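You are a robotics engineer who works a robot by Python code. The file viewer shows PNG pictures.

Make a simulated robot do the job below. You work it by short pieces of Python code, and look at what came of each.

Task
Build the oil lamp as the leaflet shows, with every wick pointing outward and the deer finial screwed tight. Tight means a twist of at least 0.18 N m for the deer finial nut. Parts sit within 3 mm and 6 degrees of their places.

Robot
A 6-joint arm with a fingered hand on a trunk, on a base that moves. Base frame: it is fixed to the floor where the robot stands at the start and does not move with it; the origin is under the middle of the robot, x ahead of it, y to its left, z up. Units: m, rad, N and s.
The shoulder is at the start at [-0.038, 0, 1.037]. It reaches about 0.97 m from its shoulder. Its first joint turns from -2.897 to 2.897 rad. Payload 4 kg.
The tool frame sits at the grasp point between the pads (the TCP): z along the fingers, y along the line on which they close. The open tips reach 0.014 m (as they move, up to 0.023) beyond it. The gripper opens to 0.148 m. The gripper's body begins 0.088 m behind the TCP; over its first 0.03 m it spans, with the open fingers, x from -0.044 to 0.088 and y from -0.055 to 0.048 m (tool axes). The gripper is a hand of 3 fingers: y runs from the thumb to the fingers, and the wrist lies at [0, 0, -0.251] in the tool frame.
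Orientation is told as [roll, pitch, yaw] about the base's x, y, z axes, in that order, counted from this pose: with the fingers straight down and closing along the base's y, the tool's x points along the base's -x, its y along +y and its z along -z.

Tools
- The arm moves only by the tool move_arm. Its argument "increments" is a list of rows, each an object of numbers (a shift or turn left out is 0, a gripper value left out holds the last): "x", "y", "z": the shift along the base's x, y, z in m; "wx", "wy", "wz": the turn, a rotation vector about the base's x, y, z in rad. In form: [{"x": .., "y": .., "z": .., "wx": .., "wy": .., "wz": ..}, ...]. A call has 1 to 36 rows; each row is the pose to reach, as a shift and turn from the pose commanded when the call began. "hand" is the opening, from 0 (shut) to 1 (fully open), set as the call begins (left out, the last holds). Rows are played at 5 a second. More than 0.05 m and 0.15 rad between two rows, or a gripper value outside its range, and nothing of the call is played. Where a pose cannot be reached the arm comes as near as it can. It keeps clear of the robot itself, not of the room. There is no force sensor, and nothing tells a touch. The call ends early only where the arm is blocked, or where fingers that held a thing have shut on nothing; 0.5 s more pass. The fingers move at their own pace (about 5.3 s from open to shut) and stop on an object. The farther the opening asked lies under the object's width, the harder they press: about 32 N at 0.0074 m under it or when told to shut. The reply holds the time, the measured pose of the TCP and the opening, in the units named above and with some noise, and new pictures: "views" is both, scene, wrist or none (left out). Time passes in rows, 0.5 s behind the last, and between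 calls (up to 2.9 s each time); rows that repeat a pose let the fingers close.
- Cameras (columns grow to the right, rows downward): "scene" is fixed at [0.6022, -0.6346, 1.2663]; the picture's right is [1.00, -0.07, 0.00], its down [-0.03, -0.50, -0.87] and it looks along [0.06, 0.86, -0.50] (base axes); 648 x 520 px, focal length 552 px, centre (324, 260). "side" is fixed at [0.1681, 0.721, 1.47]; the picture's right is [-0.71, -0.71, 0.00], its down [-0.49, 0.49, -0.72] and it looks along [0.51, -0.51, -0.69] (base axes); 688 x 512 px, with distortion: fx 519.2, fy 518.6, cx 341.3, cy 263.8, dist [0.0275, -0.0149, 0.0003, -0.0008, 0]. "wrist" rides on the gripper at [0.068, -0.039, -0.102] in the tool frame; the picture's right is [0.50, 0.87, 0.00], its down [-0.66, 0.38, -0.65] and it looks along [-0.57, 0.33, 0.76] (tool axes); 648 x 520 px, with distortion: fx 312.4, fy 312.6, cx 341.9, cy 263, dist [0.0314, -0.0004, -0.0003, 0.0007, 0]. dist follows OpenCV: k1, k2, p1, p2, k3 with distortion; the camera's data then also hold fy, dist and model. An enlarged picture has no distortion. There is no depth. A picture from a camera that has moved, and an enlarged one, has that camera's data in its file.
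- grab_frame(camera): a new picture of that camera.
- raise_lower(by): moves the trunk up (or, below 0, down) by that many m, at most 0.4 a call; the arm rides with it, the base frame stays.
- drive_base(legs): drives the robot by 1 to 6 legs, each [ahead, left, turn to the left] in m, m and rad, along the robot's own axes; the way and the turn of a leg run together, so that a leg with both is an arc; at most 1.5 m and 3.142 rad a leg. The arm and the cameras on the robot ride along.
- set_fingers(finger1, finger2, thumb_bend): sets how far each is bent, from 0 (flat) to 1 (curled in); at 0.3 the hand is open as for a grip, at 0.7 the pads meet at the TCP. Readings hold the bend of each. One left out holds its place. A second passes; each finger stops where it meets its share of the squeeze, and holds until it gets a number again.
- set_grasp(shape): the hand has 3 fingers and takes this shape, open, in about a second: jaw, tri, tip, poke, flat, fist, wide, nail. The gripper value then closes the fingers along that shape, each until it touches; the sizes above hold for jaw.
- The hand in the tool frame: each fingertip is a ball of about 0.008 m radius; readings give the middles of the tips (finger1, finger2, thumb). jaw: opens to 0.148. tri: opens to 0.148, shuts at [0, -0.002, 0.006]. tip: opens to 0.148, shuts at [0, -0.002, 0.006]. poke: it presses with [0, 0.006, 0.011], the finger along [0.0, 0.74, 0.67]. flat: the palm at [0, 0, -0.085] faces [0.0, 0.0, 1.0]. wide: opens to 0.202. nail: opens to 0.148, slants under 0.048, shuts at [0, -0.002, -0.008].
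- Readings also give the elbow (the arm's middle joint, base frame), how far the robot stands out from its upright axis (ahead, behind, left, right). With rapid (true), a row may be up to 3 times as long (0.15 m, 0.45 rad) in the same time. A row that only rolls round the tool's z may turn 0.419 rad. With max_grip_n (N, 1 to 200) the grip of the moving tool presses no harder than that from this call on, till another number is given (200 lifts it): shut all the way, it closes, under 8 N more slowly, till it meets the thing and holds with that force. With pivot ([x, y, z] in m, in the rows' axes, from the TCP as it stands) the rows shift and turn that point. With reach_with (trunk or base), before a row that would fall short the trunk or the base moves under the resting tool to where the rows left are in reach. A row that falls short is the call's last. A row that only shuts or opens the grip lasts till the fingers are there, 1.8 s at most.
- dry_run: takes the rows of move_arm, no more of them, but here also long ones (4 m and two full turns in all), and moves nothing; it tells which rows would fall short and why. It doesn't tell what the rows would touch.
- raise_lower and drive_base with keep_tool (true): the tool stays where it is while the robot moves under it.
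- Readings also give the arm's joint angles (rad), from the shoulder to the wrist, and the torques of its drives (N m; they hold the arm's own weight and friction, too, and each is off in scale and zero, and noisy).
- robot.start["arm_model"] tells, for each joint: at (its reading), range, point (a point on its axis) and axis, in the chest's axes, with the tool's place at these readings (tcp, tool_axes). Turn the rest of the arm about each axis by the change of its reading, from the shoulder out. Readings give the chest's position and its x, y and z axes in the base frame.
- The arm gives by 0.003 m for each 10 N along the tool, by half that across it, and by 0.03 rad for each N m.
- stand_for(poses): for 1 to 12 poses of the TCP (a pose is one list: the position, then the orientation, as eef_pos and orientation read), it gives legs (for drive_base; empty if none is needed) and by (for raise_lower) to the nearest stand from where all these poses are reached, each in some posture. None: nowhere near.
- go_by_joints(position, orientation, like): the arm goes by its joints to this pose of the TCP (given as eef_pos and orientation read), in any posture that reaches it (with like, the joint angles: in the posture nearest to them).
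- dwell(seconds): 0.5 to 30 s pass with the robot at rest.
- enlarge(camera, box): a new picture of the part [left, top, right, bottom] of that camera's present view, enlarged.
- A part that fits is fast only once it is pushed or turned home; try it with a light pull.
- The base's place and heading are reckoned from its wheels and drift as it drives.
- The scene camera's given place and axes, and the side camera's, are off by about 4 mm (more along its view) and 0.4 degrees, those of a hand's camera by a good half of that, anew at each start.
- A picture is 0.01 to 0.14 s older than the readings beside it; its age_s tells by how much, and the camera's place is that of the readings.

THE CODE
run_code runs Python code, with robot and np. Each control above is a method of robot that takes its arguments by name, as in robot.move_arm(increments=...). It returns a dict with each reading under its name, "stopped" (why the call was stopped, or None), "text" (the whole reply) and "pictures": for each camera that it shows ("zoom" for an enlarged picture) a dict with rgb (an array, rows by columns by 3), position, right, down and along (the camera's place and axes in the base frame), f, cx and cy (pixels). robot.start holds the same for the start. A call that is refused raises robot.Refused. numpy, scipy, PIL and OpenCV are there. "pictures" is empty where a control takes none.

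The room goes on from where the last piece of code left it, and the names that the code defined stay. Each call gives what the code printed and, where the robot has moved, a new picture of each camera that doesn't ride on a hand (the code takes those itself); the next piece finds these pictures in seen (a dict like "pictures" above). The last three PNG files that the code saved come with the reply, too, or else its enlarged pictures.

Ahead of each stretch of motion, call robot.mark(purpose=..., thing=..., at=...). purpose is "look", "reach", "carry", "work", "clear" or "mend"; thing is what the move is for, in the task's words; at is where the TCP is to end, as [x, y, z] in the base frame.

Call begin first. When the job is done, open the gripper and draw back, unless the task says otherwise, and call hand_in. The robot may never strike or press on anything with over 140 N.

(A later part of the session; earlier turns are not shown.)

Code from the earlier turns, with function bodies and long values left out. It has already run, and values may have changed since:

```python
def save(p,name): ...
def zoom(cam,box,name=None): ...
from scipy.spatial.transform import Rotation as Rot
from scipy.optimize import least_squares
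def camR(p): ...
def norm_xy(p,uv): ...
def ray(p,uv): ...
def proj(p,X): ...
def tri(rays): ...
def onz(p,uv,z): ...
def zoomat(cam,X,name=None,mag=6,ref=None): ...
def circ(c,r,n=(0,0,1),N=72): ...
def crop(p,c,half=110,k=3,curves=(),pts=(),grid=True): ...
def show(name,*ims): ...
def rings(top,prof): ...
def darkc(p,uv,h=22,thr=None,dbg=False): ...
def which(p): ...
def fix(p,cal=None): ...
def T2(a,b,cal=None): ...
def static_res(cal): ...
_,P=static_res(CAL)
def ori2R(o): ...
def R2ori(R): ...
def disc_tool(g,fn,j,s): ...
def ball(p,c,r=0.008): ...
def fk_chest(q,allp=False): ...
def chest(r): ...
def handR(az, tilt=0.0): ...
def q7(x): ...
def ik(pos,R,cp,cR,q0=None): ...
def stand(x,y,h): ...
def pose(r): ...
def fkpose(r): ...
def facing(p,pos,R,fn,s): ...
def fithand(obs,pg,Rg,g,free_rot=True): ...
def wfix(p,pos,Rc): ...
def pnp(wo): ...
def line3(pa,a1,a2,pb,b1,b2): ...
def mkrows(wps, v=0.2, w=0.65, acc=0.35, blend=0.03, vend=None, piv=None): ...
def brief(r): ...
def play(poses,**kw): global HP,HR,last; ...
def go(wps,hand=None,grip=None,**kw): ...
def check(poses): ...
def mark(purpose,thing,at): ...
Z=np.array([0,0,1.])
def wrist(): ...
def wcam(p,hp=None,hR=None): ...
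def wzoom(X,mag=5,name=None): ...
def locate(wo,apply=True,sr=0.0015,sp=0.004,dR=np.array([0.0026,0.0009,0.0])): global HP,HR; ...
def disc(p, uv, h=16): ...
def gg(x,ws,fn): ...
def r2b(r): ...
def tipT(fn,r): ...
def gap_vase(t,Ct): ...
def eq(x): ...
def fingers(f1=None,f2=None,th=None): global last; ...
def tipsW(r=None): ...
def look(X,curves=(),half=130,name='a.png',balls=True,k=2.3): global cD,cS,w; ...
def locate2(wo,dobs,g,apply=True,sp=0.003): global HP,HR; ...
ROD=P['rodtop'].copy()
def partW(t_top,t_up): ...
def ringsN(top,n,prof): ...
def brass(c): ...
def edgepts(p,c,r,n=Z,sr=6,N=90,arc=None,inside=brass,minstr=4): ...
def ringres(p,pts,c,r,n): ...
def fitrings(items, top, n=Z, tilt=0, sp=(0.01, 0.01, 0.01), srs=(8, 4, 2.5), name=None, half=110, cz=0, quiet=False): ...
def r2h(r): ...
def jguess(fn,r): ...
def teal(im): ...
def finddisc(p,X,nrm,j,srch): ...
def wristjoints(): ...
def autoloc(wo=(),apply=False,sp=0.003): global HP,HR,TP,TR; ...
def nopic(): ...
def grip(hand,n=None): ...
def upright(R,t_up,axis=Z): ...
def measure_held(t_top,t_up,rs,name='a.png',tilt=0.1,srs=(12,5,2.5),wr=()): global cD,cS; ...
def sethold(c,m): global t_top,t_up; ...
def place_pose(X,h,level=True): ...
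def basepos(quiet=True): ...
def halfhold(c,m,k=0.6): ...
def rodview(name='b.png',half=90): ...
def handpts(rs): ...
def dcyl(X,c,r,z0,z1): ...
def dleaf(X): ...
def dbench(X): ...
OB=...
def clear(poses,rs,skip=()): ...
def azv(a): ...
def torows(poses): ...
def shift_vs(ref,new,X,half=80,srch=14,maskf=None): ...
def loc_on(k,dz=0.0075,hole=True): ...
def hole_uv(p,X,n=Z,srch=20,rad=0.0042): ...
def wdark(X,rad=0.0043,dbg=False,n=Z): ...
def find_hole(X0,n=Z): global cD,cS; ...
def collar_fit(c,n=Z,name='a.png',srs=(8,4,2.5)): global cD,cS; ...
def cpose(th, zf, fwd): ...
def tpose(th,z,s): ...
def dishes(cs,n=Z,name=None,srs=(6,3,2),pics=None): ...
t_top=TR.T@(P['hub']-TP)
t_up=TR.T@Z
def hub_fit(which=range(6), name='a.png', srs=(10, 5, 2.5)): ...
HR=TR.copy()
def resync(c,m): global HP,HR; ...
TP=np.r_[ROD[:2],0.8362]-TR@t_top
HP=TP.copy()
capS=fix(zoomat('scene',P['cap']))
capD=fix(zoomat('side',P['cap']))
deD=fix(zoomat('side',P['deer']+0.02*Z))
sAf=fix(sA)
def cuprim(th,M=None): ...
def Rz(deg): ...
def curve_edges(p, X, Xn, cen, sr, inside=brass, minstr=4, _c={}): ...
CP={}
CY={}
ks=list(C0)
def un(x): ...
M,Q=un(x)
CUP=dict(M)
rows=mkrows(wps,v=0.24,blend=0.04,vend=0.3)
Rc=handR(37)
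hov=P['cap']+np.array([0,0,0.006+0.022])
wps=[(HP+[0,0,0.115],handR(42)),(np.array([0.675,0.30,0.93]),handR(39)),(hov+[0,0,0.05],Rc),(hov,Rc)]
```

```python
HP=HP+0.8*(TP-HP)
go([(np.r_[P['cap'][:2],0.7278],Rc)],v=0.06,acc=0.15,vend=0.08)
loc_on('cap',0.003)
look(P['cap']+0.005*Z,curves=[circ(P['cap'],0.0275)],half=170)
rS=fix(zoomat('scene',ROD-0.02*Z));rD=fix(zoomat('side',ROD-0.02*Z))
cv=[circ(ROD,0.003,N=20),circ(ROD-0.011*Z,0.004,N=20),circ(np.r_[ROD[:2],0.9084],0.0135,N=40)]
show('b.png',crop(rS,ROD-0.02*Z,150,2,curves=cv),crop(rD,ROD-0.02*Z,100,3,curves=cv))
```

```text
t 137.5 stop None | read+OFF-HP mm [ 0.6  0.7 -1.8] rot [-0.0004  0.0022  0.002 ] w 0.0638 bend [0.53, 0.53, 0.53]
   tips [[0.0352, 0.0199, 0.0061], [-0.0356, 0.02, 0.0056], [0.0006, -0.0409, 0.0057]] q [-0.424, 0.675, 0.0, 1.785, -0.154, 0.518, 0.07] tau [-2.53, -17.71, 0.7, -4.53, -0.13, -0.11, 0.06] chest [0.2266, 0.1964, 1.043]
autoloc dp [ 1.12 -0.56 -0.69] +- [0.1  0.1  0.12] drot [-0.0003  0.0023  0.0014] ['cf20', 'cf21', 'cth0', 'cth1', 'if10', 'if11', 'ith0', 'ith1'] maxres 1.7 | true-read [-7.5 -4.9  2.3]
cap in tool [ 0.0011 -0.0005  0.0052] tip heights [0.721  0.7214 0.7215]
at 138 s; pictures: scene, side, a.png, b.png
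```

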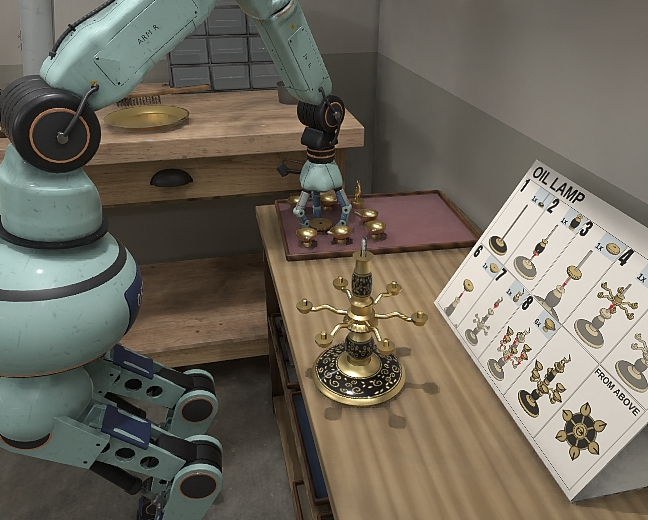

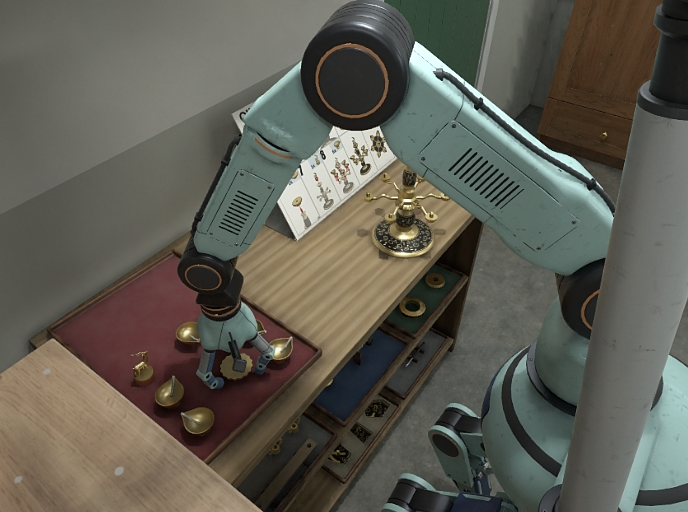

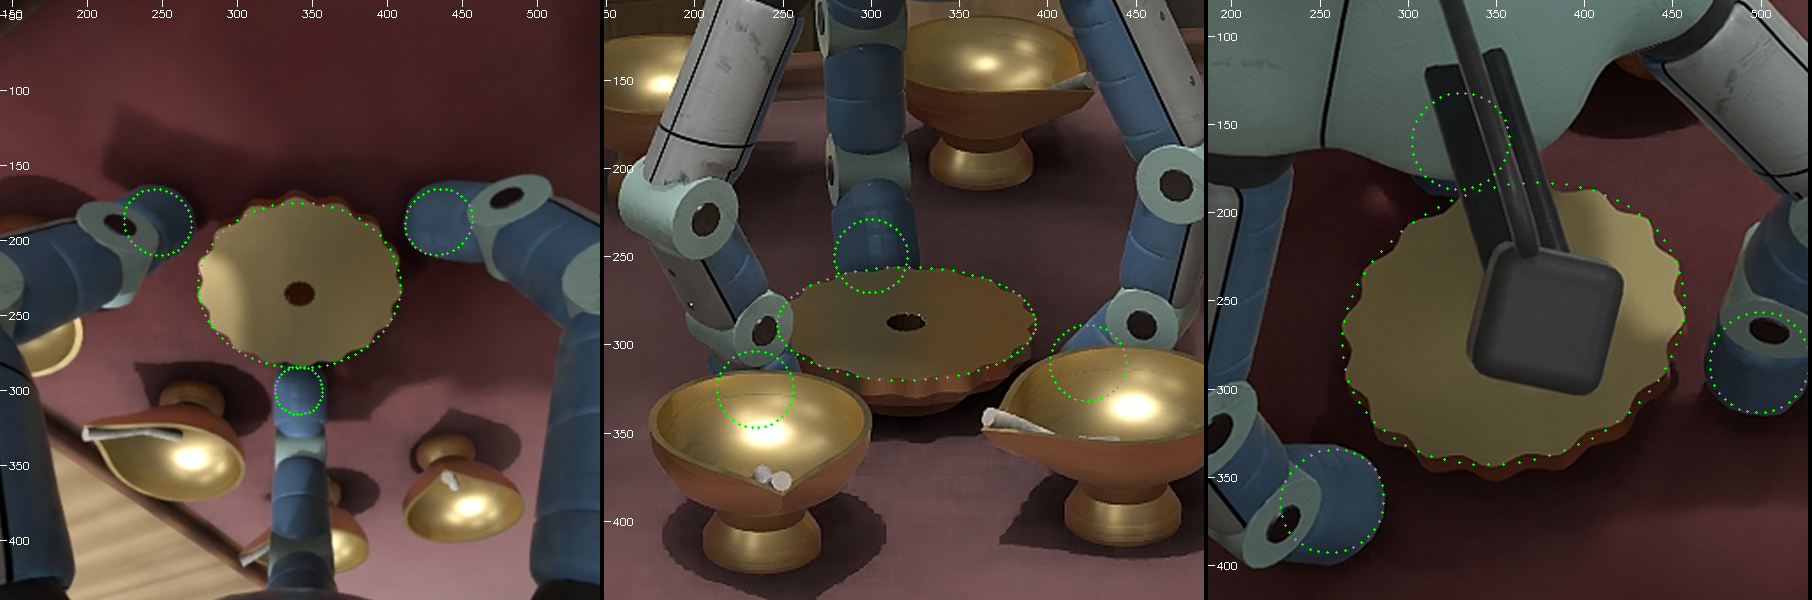

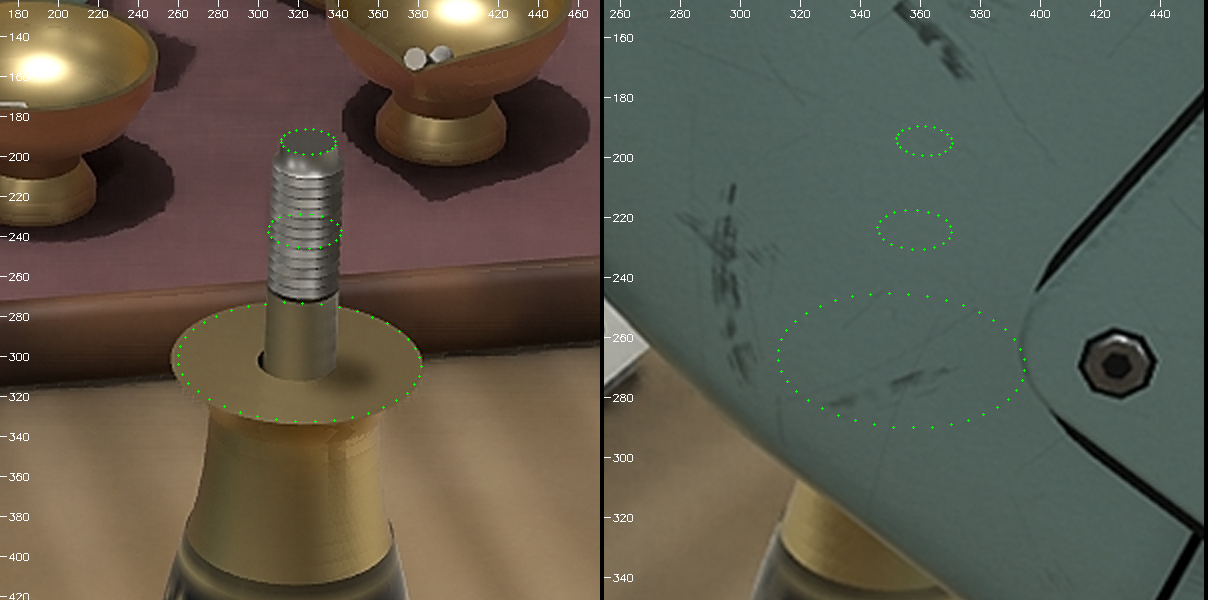

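```python
grip(0,7)
autoloc()
c=find_hole(P['cap'])
p,uv=wdark(c);print('wrist hole on z',onz(wcam(p,TP,TR),uv,c[2]))
look(P['cap']+0.005*Z,curves=[circ(c,0.0275)],half=170)
```

```text
t 138.8 stop None | read+OFF-HP mm [ 0.6  0.7 -2.1] rot [-0.002  0.001  0.002] w 0.0511 bend [0.56, 0.57, 0.56]
   tips [[0.0293, 0.0164, 0.006], [-0.028, 0.0153, 0.0059], [-0.0004, -0.0332, 0.0049]] q [-0.424, 0.677, 0.0, 1.785, -0.155, 0.518, 0.072] tau [-2.57, -17.95, 0.82, -4.58, -0.11, -0.05, 0.05] chest [0.2266, 0.1965, 1.043]
autoloc dp [ 1.29 -0.55 -0.95] +- [0.11 0.11 0.13] drot [-0.0019  0.0009  0.0015] ['cf20', 'cf21', 'cth0', 'cth1', 'if10', 'if11', 'ith0', 'ith1'] maxres 1.5 | true-read [-7.3 -4.9  2.4]
hole [0.6659 0.4783 0.7254] err mm 4.35 scores [0.66, -0.02]
wrist hole on z [0.668  0.481  0.7254]
at 139 s; pictures: scene, side, a.png
```

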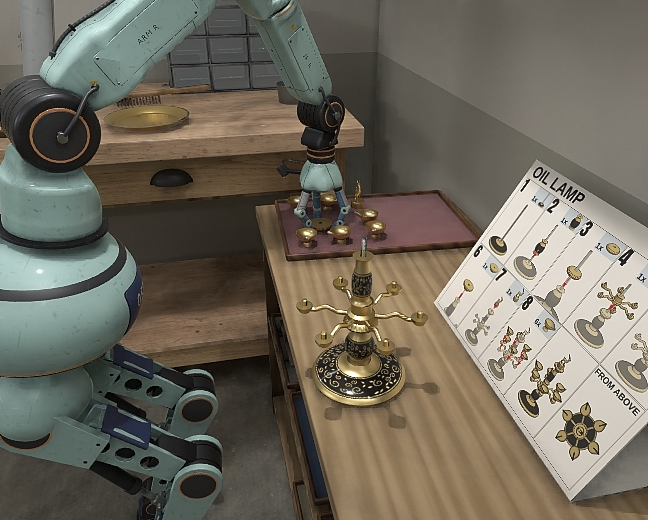

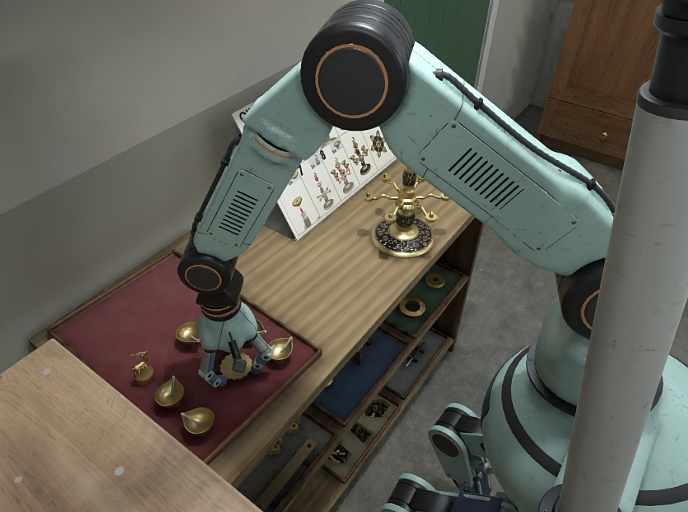

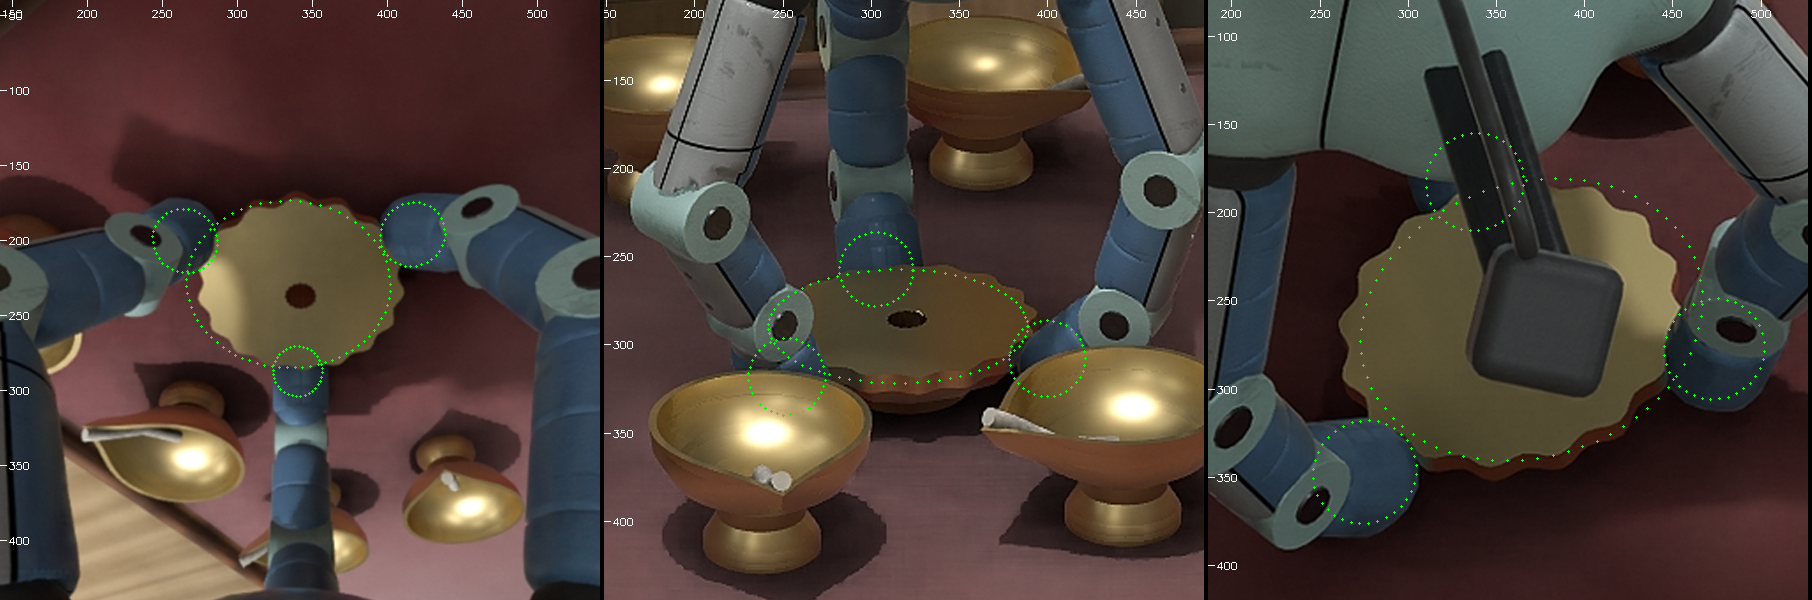

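```python
HP=TP.copy();sethold(np.array([0.668,0.481,0.7254]),Z)
mark('carry','scalloped cap',np.r_[ROD[:2],0.926])
go([(HP+[0,-0.002,0.045],Rc)],v=0.08,acc=0.15)
autoloc()
c,n=partW(t_top,t_up)
look(c,curves=[circ(c,0.0275)],half=170)
```

```text
t 140.3 stop None | read+OFF-HP mm [-0.7 -1.1 -1.1] rot [-0.0008 -0.0006  0.002 ] w 0.0512 bend [0.56, 0.57, 0.56]
   tips [[0.0293, 0.0164, 0.006], [-0.028, 0.0153, 0.0059], [-0.0004, -0.0332, 0.0049]] q [-0.424, 0.576, 0.0, 1.806, -0.136, 0.595, 0.049] tau [-2.6, -17.12, 0.44, -5.18, -0.01, 0.11, -0.01] chest [0.2265, 0.1965, 1.043]
autoloc dp [ 0.19 -1.82  0.8 ] +- [0.1  0.11 0.12] drot [-0.0009 -0.0006  0.0018] ['cf20', 'cf21', 'cth0', 'cth1', 'if10', 'if11', 'ith0', 'ith1'] maxres 1.7 | true-read [-7.1 -4.4  3.1]
at 140 s; pictures: scene, side, a.png
```

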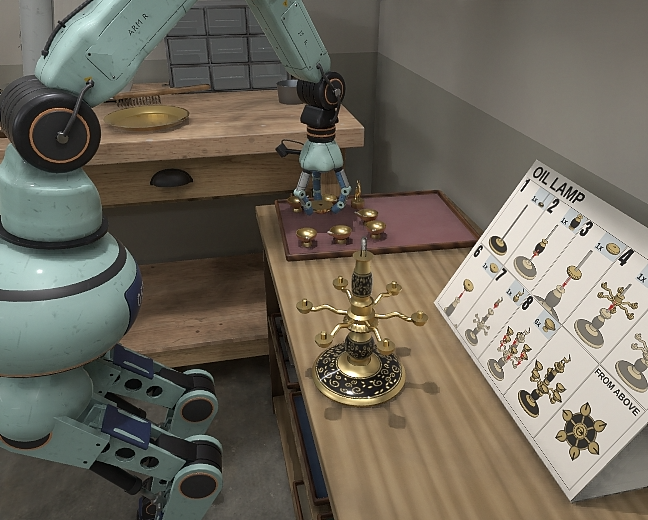

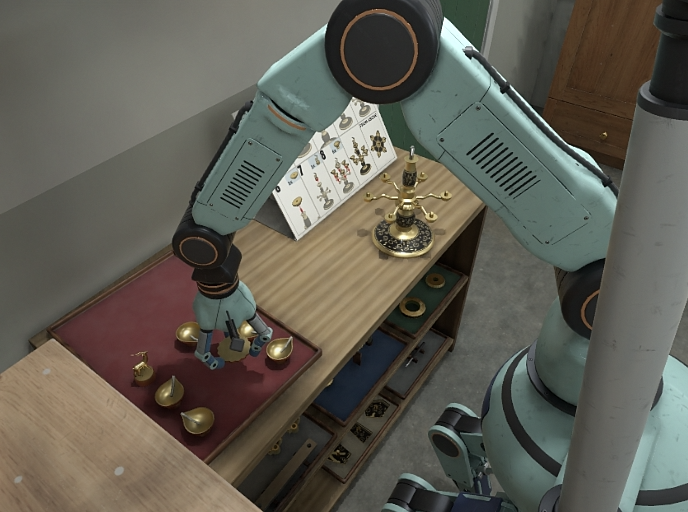

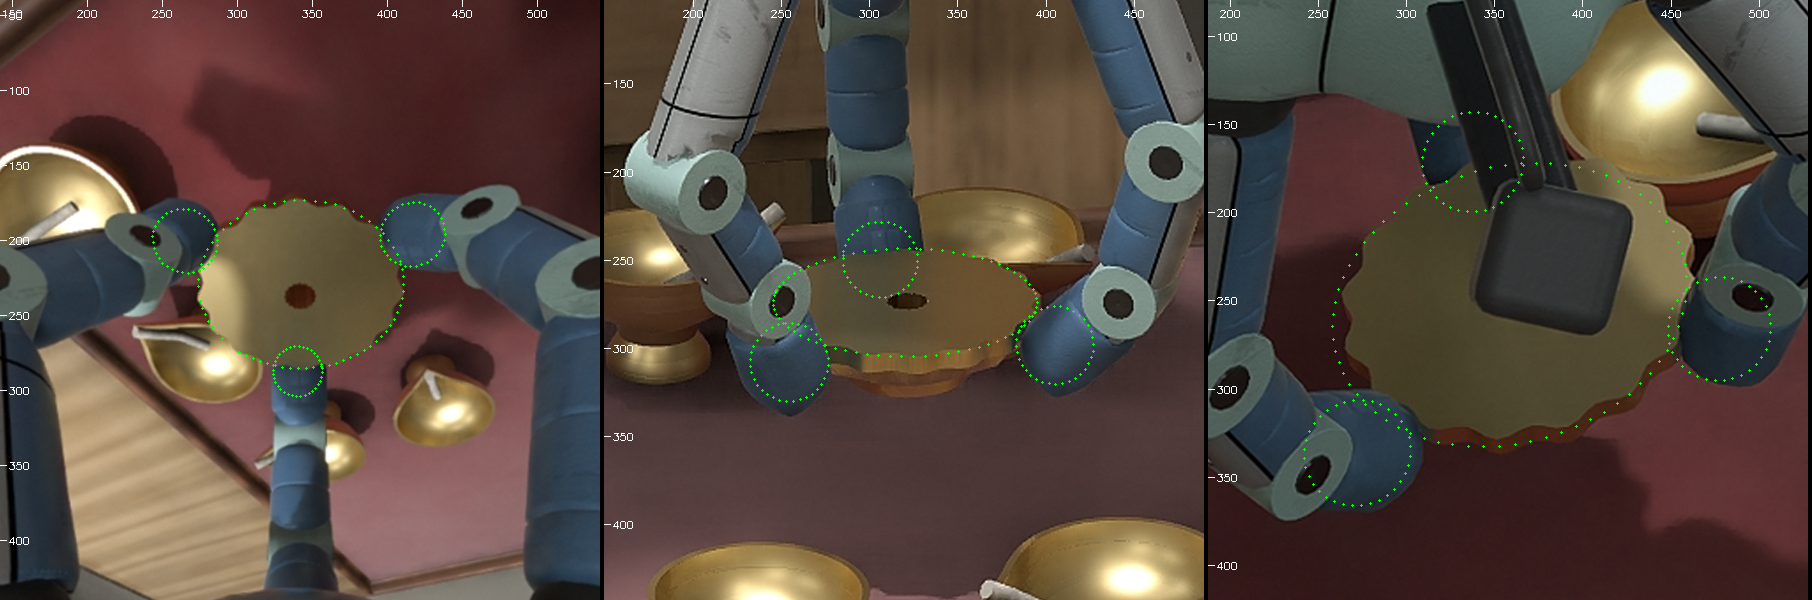

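```python
def rigid_fit(items,c,R,srs=(6,3,2),sp=0.005,sr_=(0.1,0.1,0.2),name=None,quiet=False,half=None):
    # items: (pic, model pts Nx3, neighbours Nx3, centre(3), weight)
    x=np.zeros(6);c=np.array(c,float)
    def T(x,X): return c+x[:3]+X@(Rot.from_rotvec(x[3:]).as_matrix()@R).T
    for sr in srs:
        E=[curve_edges(p,T(x,A),T(x,B),T(x,np.array(ce)),sr) for p,A,B,ce,wt in items]
        def f(x): return np.concatenate([wt*((proj(p,T(x,A[I]))-uv)*nr).sum(1) for (p,A,B,ce,wt),(I,uv,nr) in zip(items,E) if len(I)])
        def g(x):
            e=f(x)/(1.5 if sr==srs[0] else 0.7);return np.r_[np.sign(e)*np.sqrt(np.log1p(e**2)),x[:3]/sp,x[3:]/np.array(sr_)]
        s=least_squares(g,x,x_scale=[1e-3]*3+[1e-2]*3);x=s.x
    c2=c+x[:3];R2=Rot.from_rotvec(x[3:]).as_matrix()@R;e=f(x)
    if not quiet: print('fit',c2,'d mm',np.round(x[:3]*1000,2),'axis',R2[:,2],'yaw',round(np.degrees(np.arctan2(R2[1,0],R2[0,0])),1),'inl',[(int((np.abs(((proj(p,T(x,A[I]))-uv)*nr).sum(1))<1).sum()) if len(I) else 0,len(I)) for (p,A,B,ce,wt),(I,uv,nr) in zip(items,E)])
    if name:
        pics=[];[pics.append(i[0]) for i in items if not any(i[0] is q for q in pics)];ims=[]
        for p in pics:
            cu=[T(x,A)[::2] for q,A,B,ce,wt in items if q is p];uv=np.vstack([proj(p,a) for a in cu]);ce=(uv.max(0)+uv.min(0))/2;hf=half or int((uv.max(0)-uv.min(0)).max()/2*1.35+10)
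            ims.append(crop(p,ce,hf,290/hf,curves=cu))
        show(name,*ims)
    return c2,R2,int((np.abs(e)<1).sum())
TC=np.radians(np.arange(0,360,2.0))
CAPM=[0.0265,0.0009]
def caprim(th,m=None):
    m=m or CAPM;r=m[0]+m[1]*np.cos(16*th);return np.c_[r*np.cos(th),r*np.sin(th),0*th]
best=[]
for m in ([0.0262,0.0009],[0.0265,0.0009],[0.0268,0.0009],[0.0265,0.0007],[0.0268,0.0007]):
    for y in (0,7.5,15):
        o=rigid_fit([(capD,caprim(TC,m),caprim(TC+0.002,m),(0,0,0),1),(capS,caprim(TC,m),caprim(TC+0.002,m),(0,0,0),1)],P['cap'],Rz(y),srs=(4,2),quiet=True);best.append((o[2],m,y,o[0],o[1][:,2]))
best.sort(key=lambda b:-b[0]);print(best[:4]);CAPM=best[0][1]
def cap_fit(c,R,name='a.png',yaws=(0,),srs=(5,3,2),usew=True):
    ps=[fix(zoomat('scene',c)),fix(zoomat('side',c))]+([wcam(wzoom(c,1.6),TP,TR)] if usew else [])
    it=[(p,caprim(TC),caprim(TC+0.002),(0,0,0),1) for p in ps]
    y=max(yaws,key=lambda y:rigid_fit(it,c,R@Rz(y),srs=srs,quiet=True)[2]) if len(yaws)>1 else 0
    return rigid_fit(it,c,R@Rz(y),srs=srs,name=name)[:2]
c,Rp=cap_fit(TP+TR@t_top,np.eye(3),yaws=(0,7.5,15))
c2,Rp2=cap_fit(c,Rp,name=None,usew=False)
```

```text
[(328, [0.0268, 0.0009], 0, array([0.6678, 0.4807, 0.7249]), array([-0.0039, -0.0019,  1.    ])), (327, [0.0268, 0.0007], 7.5, array([0.6678, 0.4807, 0.7249]), array([-0.0044, -0.0023,  1.    ])), (324, [0.0268, 0.0007], 0, array([0.6678, 0.4807, 0.7249]), array([-0.003 , -0.0024,  1.    ])), (290, [0.0268, 0.0009], 7.5, array([0.6678, 0.4806, 0.7249]), array([-0.0025, -0.003 ,  1.    ]))]
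fit [0.6681 0.4771 0.7713] d mm [-0.08 -0.12  0.14] axis [-0.0219  0.0052  0.9997] yaw 1.2 inl [(116, 132), (151, 158), (169, 171)]
fit [0.6681 0.4771 0.7713] d mm [-0.    0.06 -0.06] axis [-0.0205  0.0031  0.9998] yaw 1.3 inl [(116, 130), (153, 159)]
at 140 s; pictures: a.png
```

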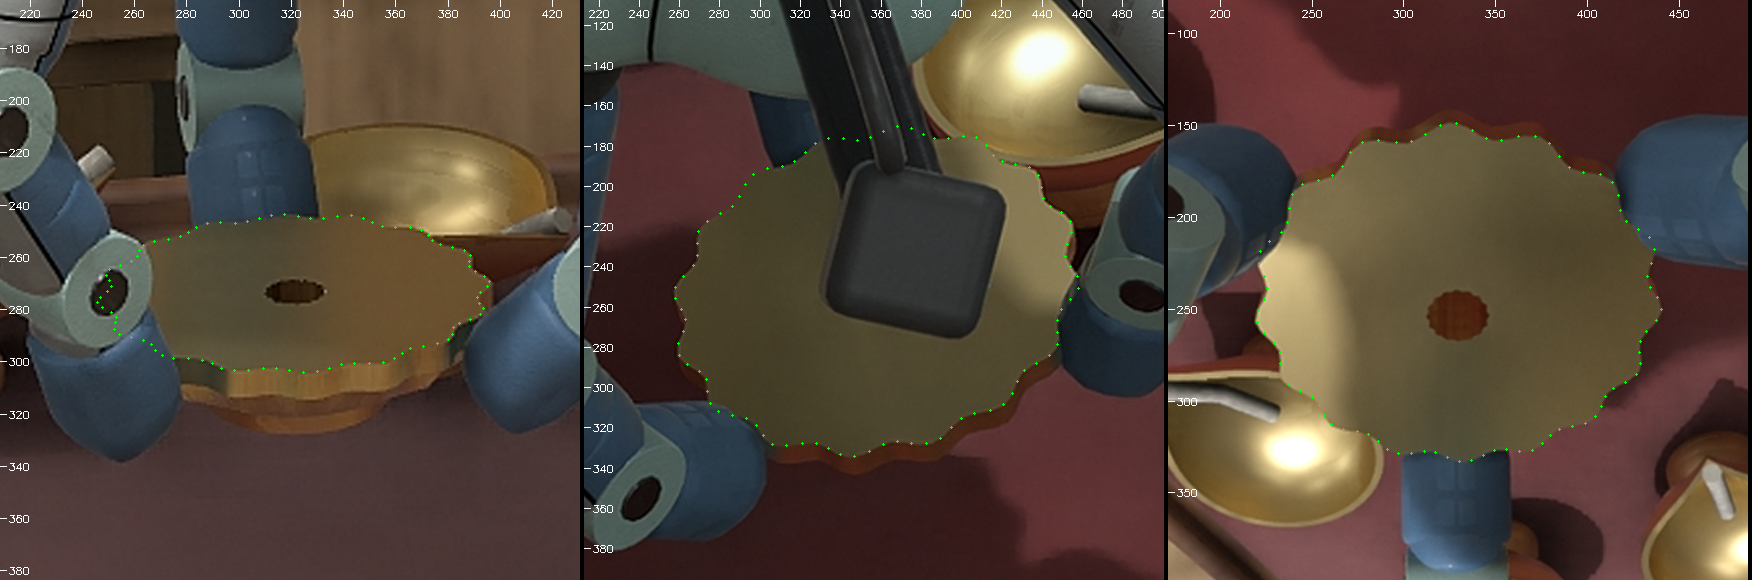

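```python
resync(c,Rp[:,2]);t_R=HR.T@Rp
HCAP=0.0155
Rl=upright(Rz(5)@HR,t_up)
def pose_for(X,h,R): return X-R@(t_top-h*t_up)
tg=pose_for(ROD+0.006*Z,HCAP,Rl)
wps=[(HP+[0.003,-0.03,0.07],HR),(tg+[-0.005,0.11,0.025],Rl),(tg+[0,0,0.025],Rl),(tg,Rl)]
rows=mkrows(wps,v=0.2,acc=0.25,blend=0.04,vend=0.15);check(rows);clear(rows,0.033)
play(rows)
autoloc()
c,Rp=cap_fit(TP+TR@t_top,TR@t_R)
print('bottom - rod mm',(c-HCAP*Rp[:,2]-ROD)*1000)
```

```text
20 rows; qmin [-0.4187  0.1204  1.7055 -0.1333  0.6044 -1.2443  0.    ] qmax [0.6234 0.5608 1.9679 0.1168 1.0762 0.0411 0.    ]
clear mm {'rod': (24, 19, 0), 'cupA': (29, 0, 30), 'cupB': (29, 0, 15), 'spB': (48, 0, 15), 'slimL': (39, 19, 0)}
t 144.8 stop None | read+OFF-HP mm [-1.8  1.7  0.5] rot [ 0.0014 -0.0019 -0.0059] w 0.0512 bend [0.56, 0.57, 0.56]
   tips [[0.0293, 0.0164, 0.006], [-0.028, 0.0153, 0.0059], [-0.0004, -0.0332, 0.0049]] q [0.621, 0.26, 0.0, 1.735, 0.12, 1.021, -1.241] tau [0.53, -13.99, 0.85, -6.35, -0.1, -0.03, 0.05] chest [0.2266, 0.1965, 1.043]
autoloc dp [-1.27  2.15  0.76] +- [0.11 0.16 0.1 ] drot [ 0.0015 -0.002  -0.0062] ['cf20', 'cf21', 'cth0', 'cth1', 'if10', 'if11', 'if20', 'ith0', 'ith1'] maxres 3.3 | true-read [-7.5 -3.2  1.5]
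fit [0.6955 0.0032 0.9578] d mm [-0.02 -0.14 -0.26] axis [-0.0001 -0.0033  1.    ] yaw 6.1 inl [(104, 109), (112, 114), (159, 168)]
bottom - rod mm [-1.2822  2.0771  6.496 ]
at 145 s; pictures: scene, side, a.png
```

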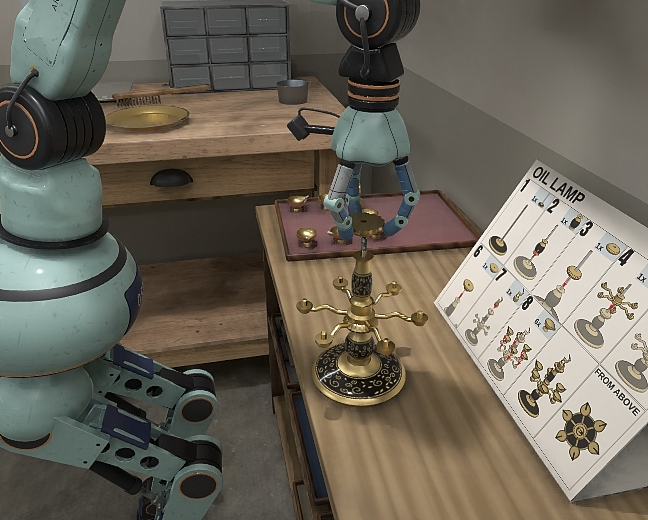

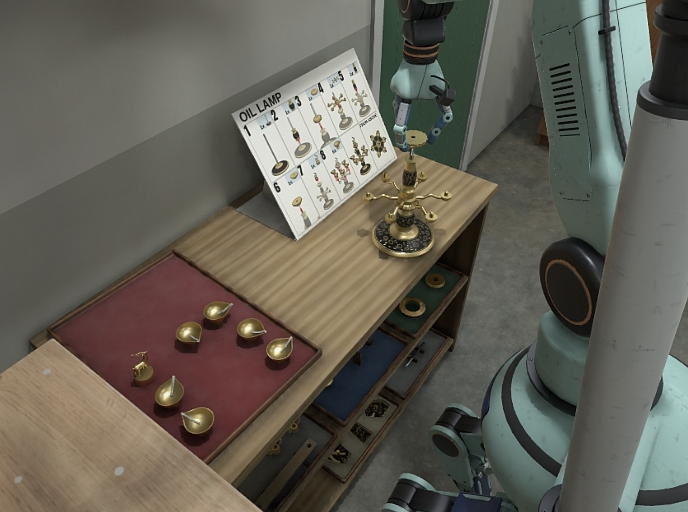

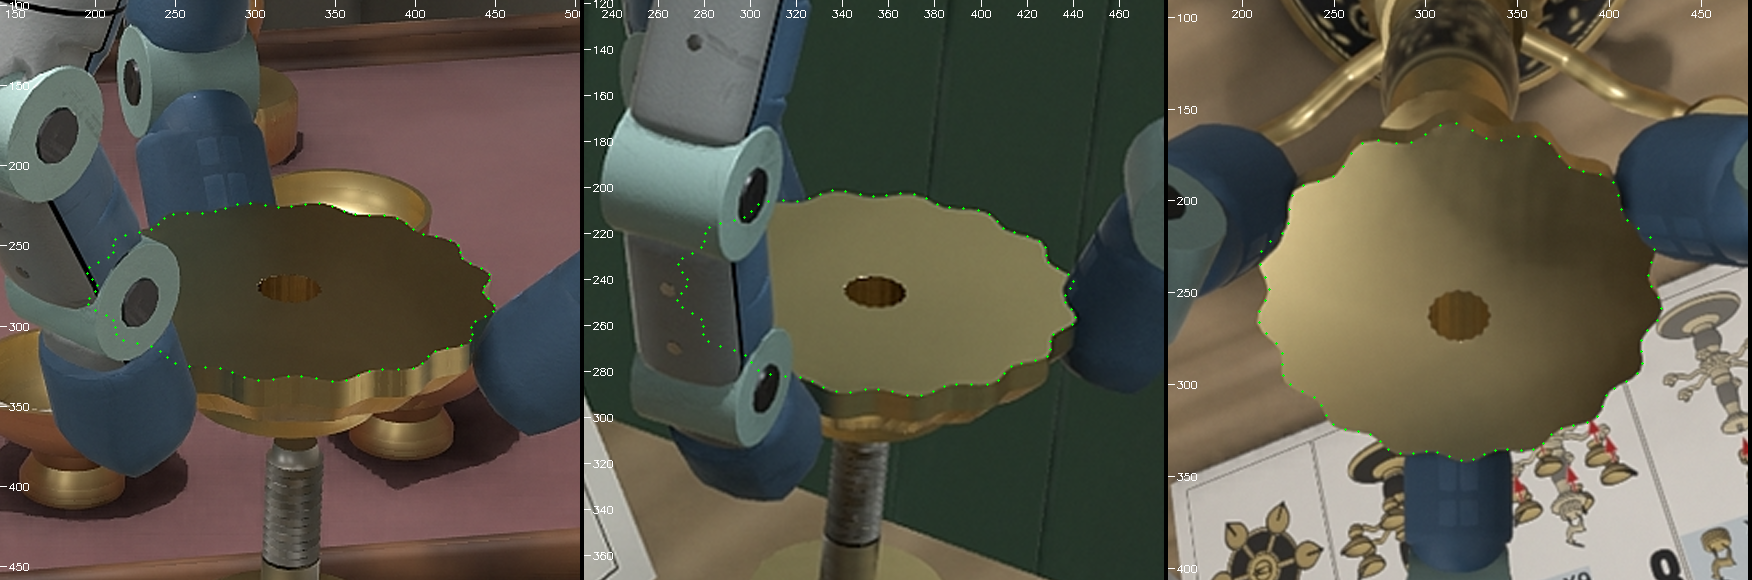

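```python
def nudge(err,dz,k=0.75,n=2):
    d=np.r_[-k*np.array(err[:2]),dz];return play([(HP+d*u,HR) for u in ((0.5,1) if n==2 else np.arange(1,n+1)/n)])
e=c-HCAP*Rp[:,2]-ROD
nudge(e,-0.0045)
autoloc()
c,Rp=cap_fit(TP+TR@t_top,TR@t_R,name=None);nopic()
print('bottom - rod mm',(c-HCAP*Rp[:,2]-ROD)*1000)
```

```text
t 145.7 stop None | read+OFF-HP mm [-0.7  1.2  0.5] rot [ 0.0014 -0.0019 -0.0059] w 0.0512 bend [0.56, 0.57, 0.56]
   tips [[0.0293, 0.0164, 0.006], [-0.028, 0.0153, 0.0059], [-0.0004, -0.0332, 0.0049]] q [0.621, 0.271, 0.0, 1.735, 0.12, 1.011, -1.243] tau [1.05, -14.52, 0.66, -6.14, -0.02, -0.05, -0.03] chest [0.2266, 0.1965, 1.043]
autoloc dp [-0.66  2.19  0.32] +- [0.11 0.17 0.1 ] drot [ 0.002  -0.0021 -0.0063] ['cf20', 'cf21', 'cth0', 'cth1', 'if10', 'if11', 'if20', 'ith0', 'ith1'] maxres 2.8 | true-read [-8.  -2.7  1. ]
fit [0.6971 0.0018 0.9528] d mm [ 0.04 -0.09 -0.36] axis [-0.0016 -0.0026  1.    ] yaw 6.1 inl [(101, 105), (112, 114), (149, 168)]
bottom - rod mm [0.3692 0.5953 1.4584]
at 146 s; pictures: scene, side, a.png
```

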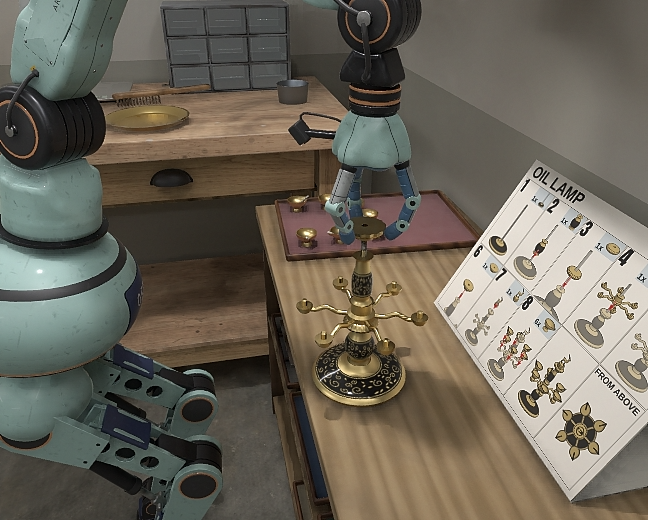

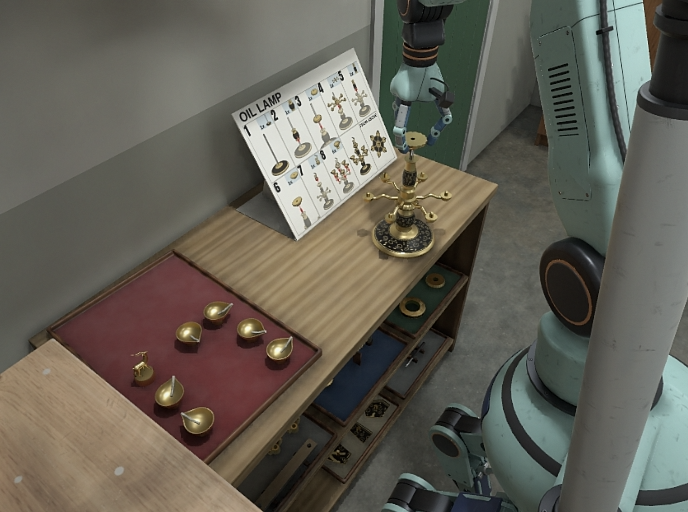

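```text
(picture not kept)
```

```python
e=c-HCAP*Rp[:,2]-ROD
d=np.r_[-0.6*e[:2],0]
play([(HP+d*min(1,(i+1)/2)-Z*z,HR) for i,z in enumerate((0.001,0.0025,0.0045,0.007))])
autoloc()
c,Rp=cap_fit(TP+TR@t_top,TR@t_R,name=None);nopic()
print('bottom - rod mm',(c-HCAP*Rp[:,2]-ROD)*1000)
```

```text
t 146.8 stop None | read+OFF-HP mm [-1.7  0.8 -1.7] rot [ 0.0014 -0.0019 -0.0059] w 0.0514 bend [0.57, 0.57, 0.56]
   tips [[0.0293, 0.0164, 0.006], [-0.0282, 0.0152, 0.0068], [-0.0004, -0.0332, 0.0049]] q [0.623, 0.281, 0.0, 1.742, 0.122, 0.995, -1.244] tau [1.1, -14.5, 0.77, -6.24, -0.06, -0.05, -0.03] chest [0.2266, 0.1965, 1.043]
autoloc dp [-0.53  1.61  0.13] +- [0.1  0.16 0.1 ] drot [ 0.0018 -0.0021 -0.0062] ['cf20', 'cf21', 'cth0', 'cth1', 'if10', 'if11', 'if20', 'ith0', 'ith1'] maxres 2.5 | true-read [-6.9 -2.9  3. ]
fit [0.697  0.0007 0.9456] d mm [-0.01 -0.21 -0.31] axis [-0.0052 -0.0034  1.    ] yaw 5.9 inl [(96, 110), (98, 114), (145, 163)]
bottom - rod mm [ 0.2855 -0.4513 -5.6784]
at 147 s; pictures: scene, side, a.png
```

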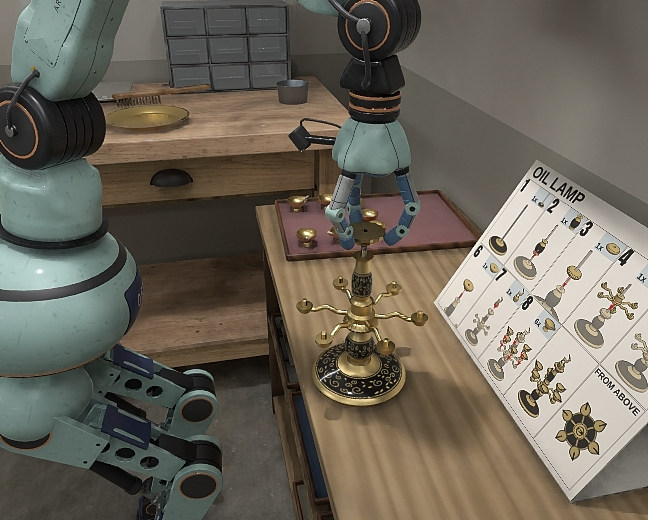

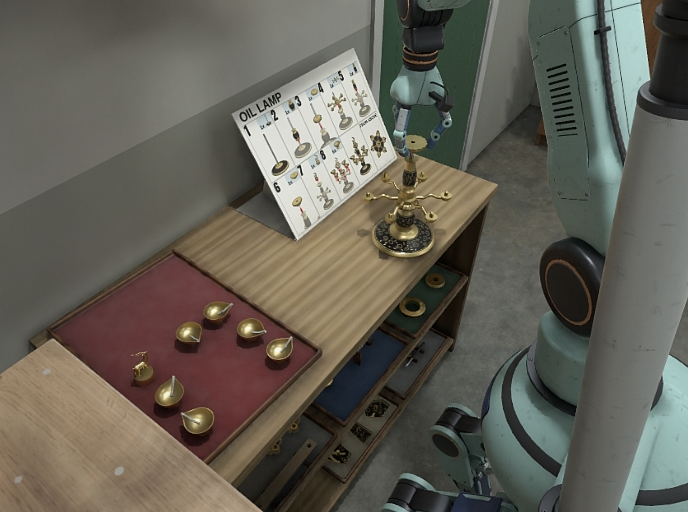

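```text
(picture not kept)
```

```python
go([(HP+[0,0.0002,-(c[2]-0.9237)],HR)],v=0.03,acc=0.1,vend=0.05)
autoloc()
c,Rp=cap_fit(TP+TR@t_top,TR@t_R)
print('top',c,'bottom - rod mm',(c-HCAP*Rp[:,2]-ROD)*1000)
```

```text
t 148.4 stop None | read+OFF-HP mm [-2.3  2.3 -0.3] rot [ 0.003   0.0008 -0.0069] w 0.0505 bend [0.57, 0.59, 0.56]
   tips [[0.0276, 0.0155, 0.0047], [-0.0265, 0.0129, 0.0061], [-0.0002, -0.0317, 0.0048]] q [0.616, 0.307, 0.0, 1.772, 0.126, 0.939, -1.246] tau [1.23, -15.72, 0.82, -6.61, -0.25, -0.42, 0.01] chest [0.2266, 0.1965, 1.043]
autoloc dp [-1.69  2.75 -0.45] +- [0.11 0.16 0.11] drot [ 0.0028  0.0009 -0.0074] ['cf20', 'cf21', 'cth0', 'cth1', 'if10', 'if11', 'if20', 'ith0', 'ith1'] maxres 3.0 | true-read [-7.4 -3.2  1. ]
fit [0.6965 0.0015 0.9252] d mm [ 0.73 -0.72  1.78] axis [-0.0562  0.0204  0.9982] yaw 7.9 inl [(56, 71), (59, 62), (83, 95)]
top [0.6965 0.0015 0.9252] bottom - rod mm [  0.6496   0.0094 -26.0719]
at 148 s; pictures: scene, side, a.png
```

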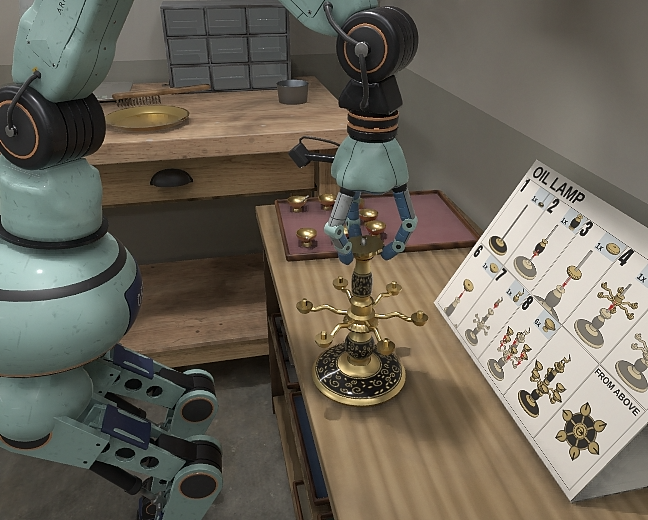

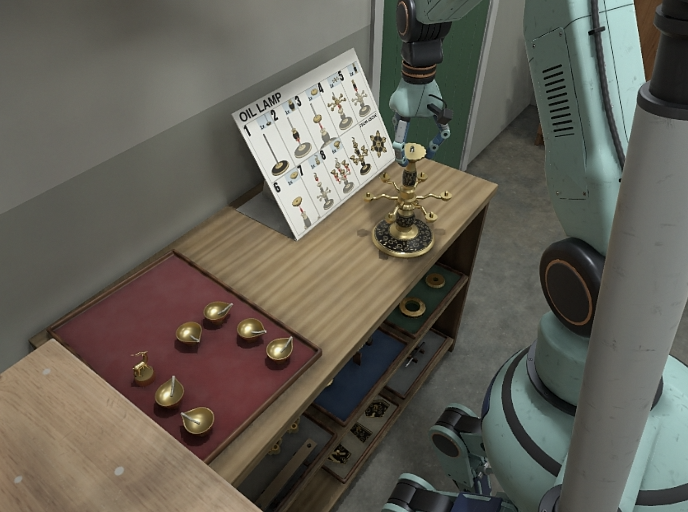

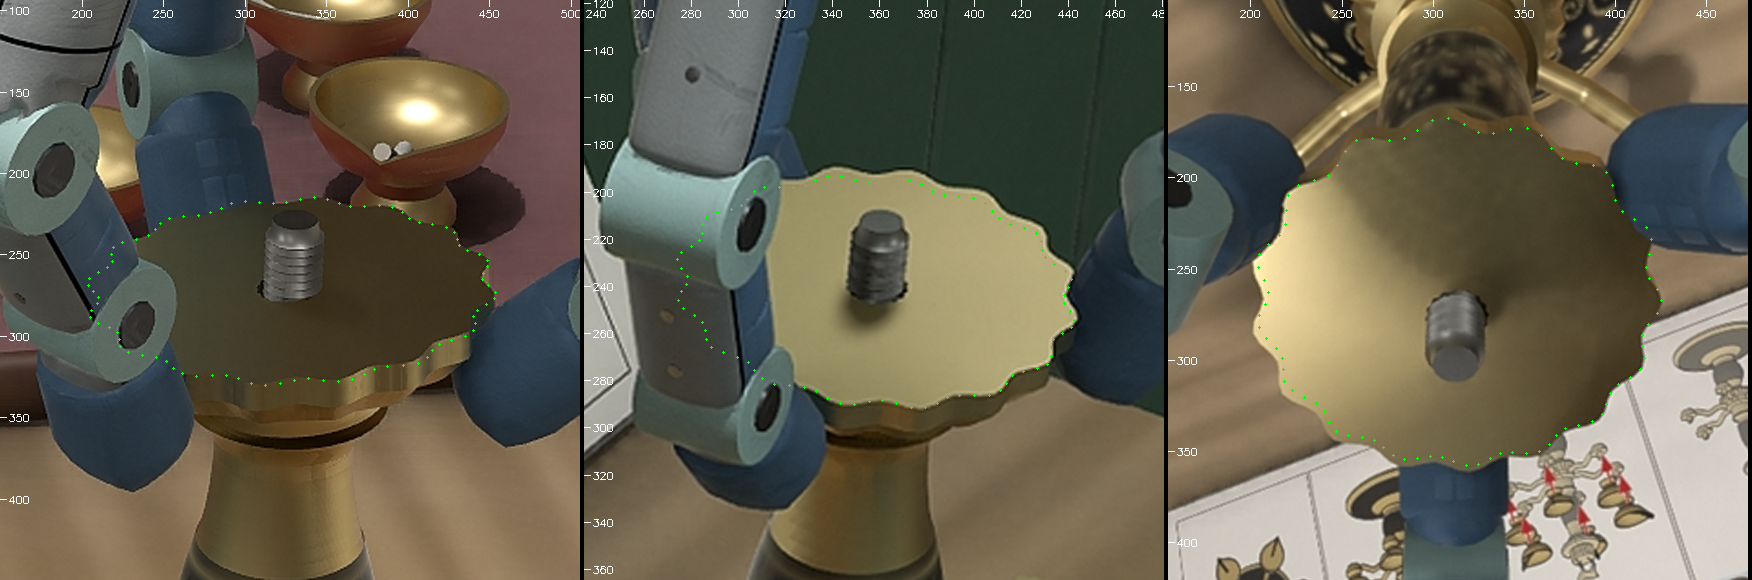

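```python
TN=np.radians(np.arange(0,360,4.0))
def ring_m(r,z,th=TN): return np.c_[r*np.cos(th),r*np.sin(th),z+0*th],np.c_[r*np.cos(th+0.003),r*np.sin(th+0.003),z+0*th],(0,0,z)
def arc_to(p,c,R,lo,hi,step=4):
    v=R.T@(np.array(p['position'])-c);a=np.degrees(np.arctan2(v[1],v[0]));t=np.arange(-180,180,step);t=t[(np.abs(t)>=lo)&(np.abs(t)<=hi)];return np.radians(a+t)
c0=np.array([0.7666,0.6015,0.7255])
res=[]
for rt in (0.0140,0.0145,0.015):
    o=rigid_fit([(p,*ring_m(rt,0),1) for p in (deD,sAf)],c0,np.eye(3),srs=(4,2.5,2),sr_=(1e-5,)*3,quiet=True);print(rt,o[0],o[2])
show('a.png',crop(deD,c0,100,3.2,curves=rings(o[0],[(0,0.015),(-0.016,0.0163)])),crop(sAf,c0,70,4.5,curves=rings(o[0],[(0,0.015),(-0.016,0.0163)])))
p=zoom('scene',[450,255,570,375],'b.png')
p=zoom('side',[285,165,365,235],'c.png')
```

```text
0.014 [0.7651 0.6014 0.726 ] 70
0.0145 [0.7661 0.6009 0.7253] 81
0.015 [0.7658 0.6004 0.7258] 104
at 148 s; pictures: a.png, b.png, c.png
```

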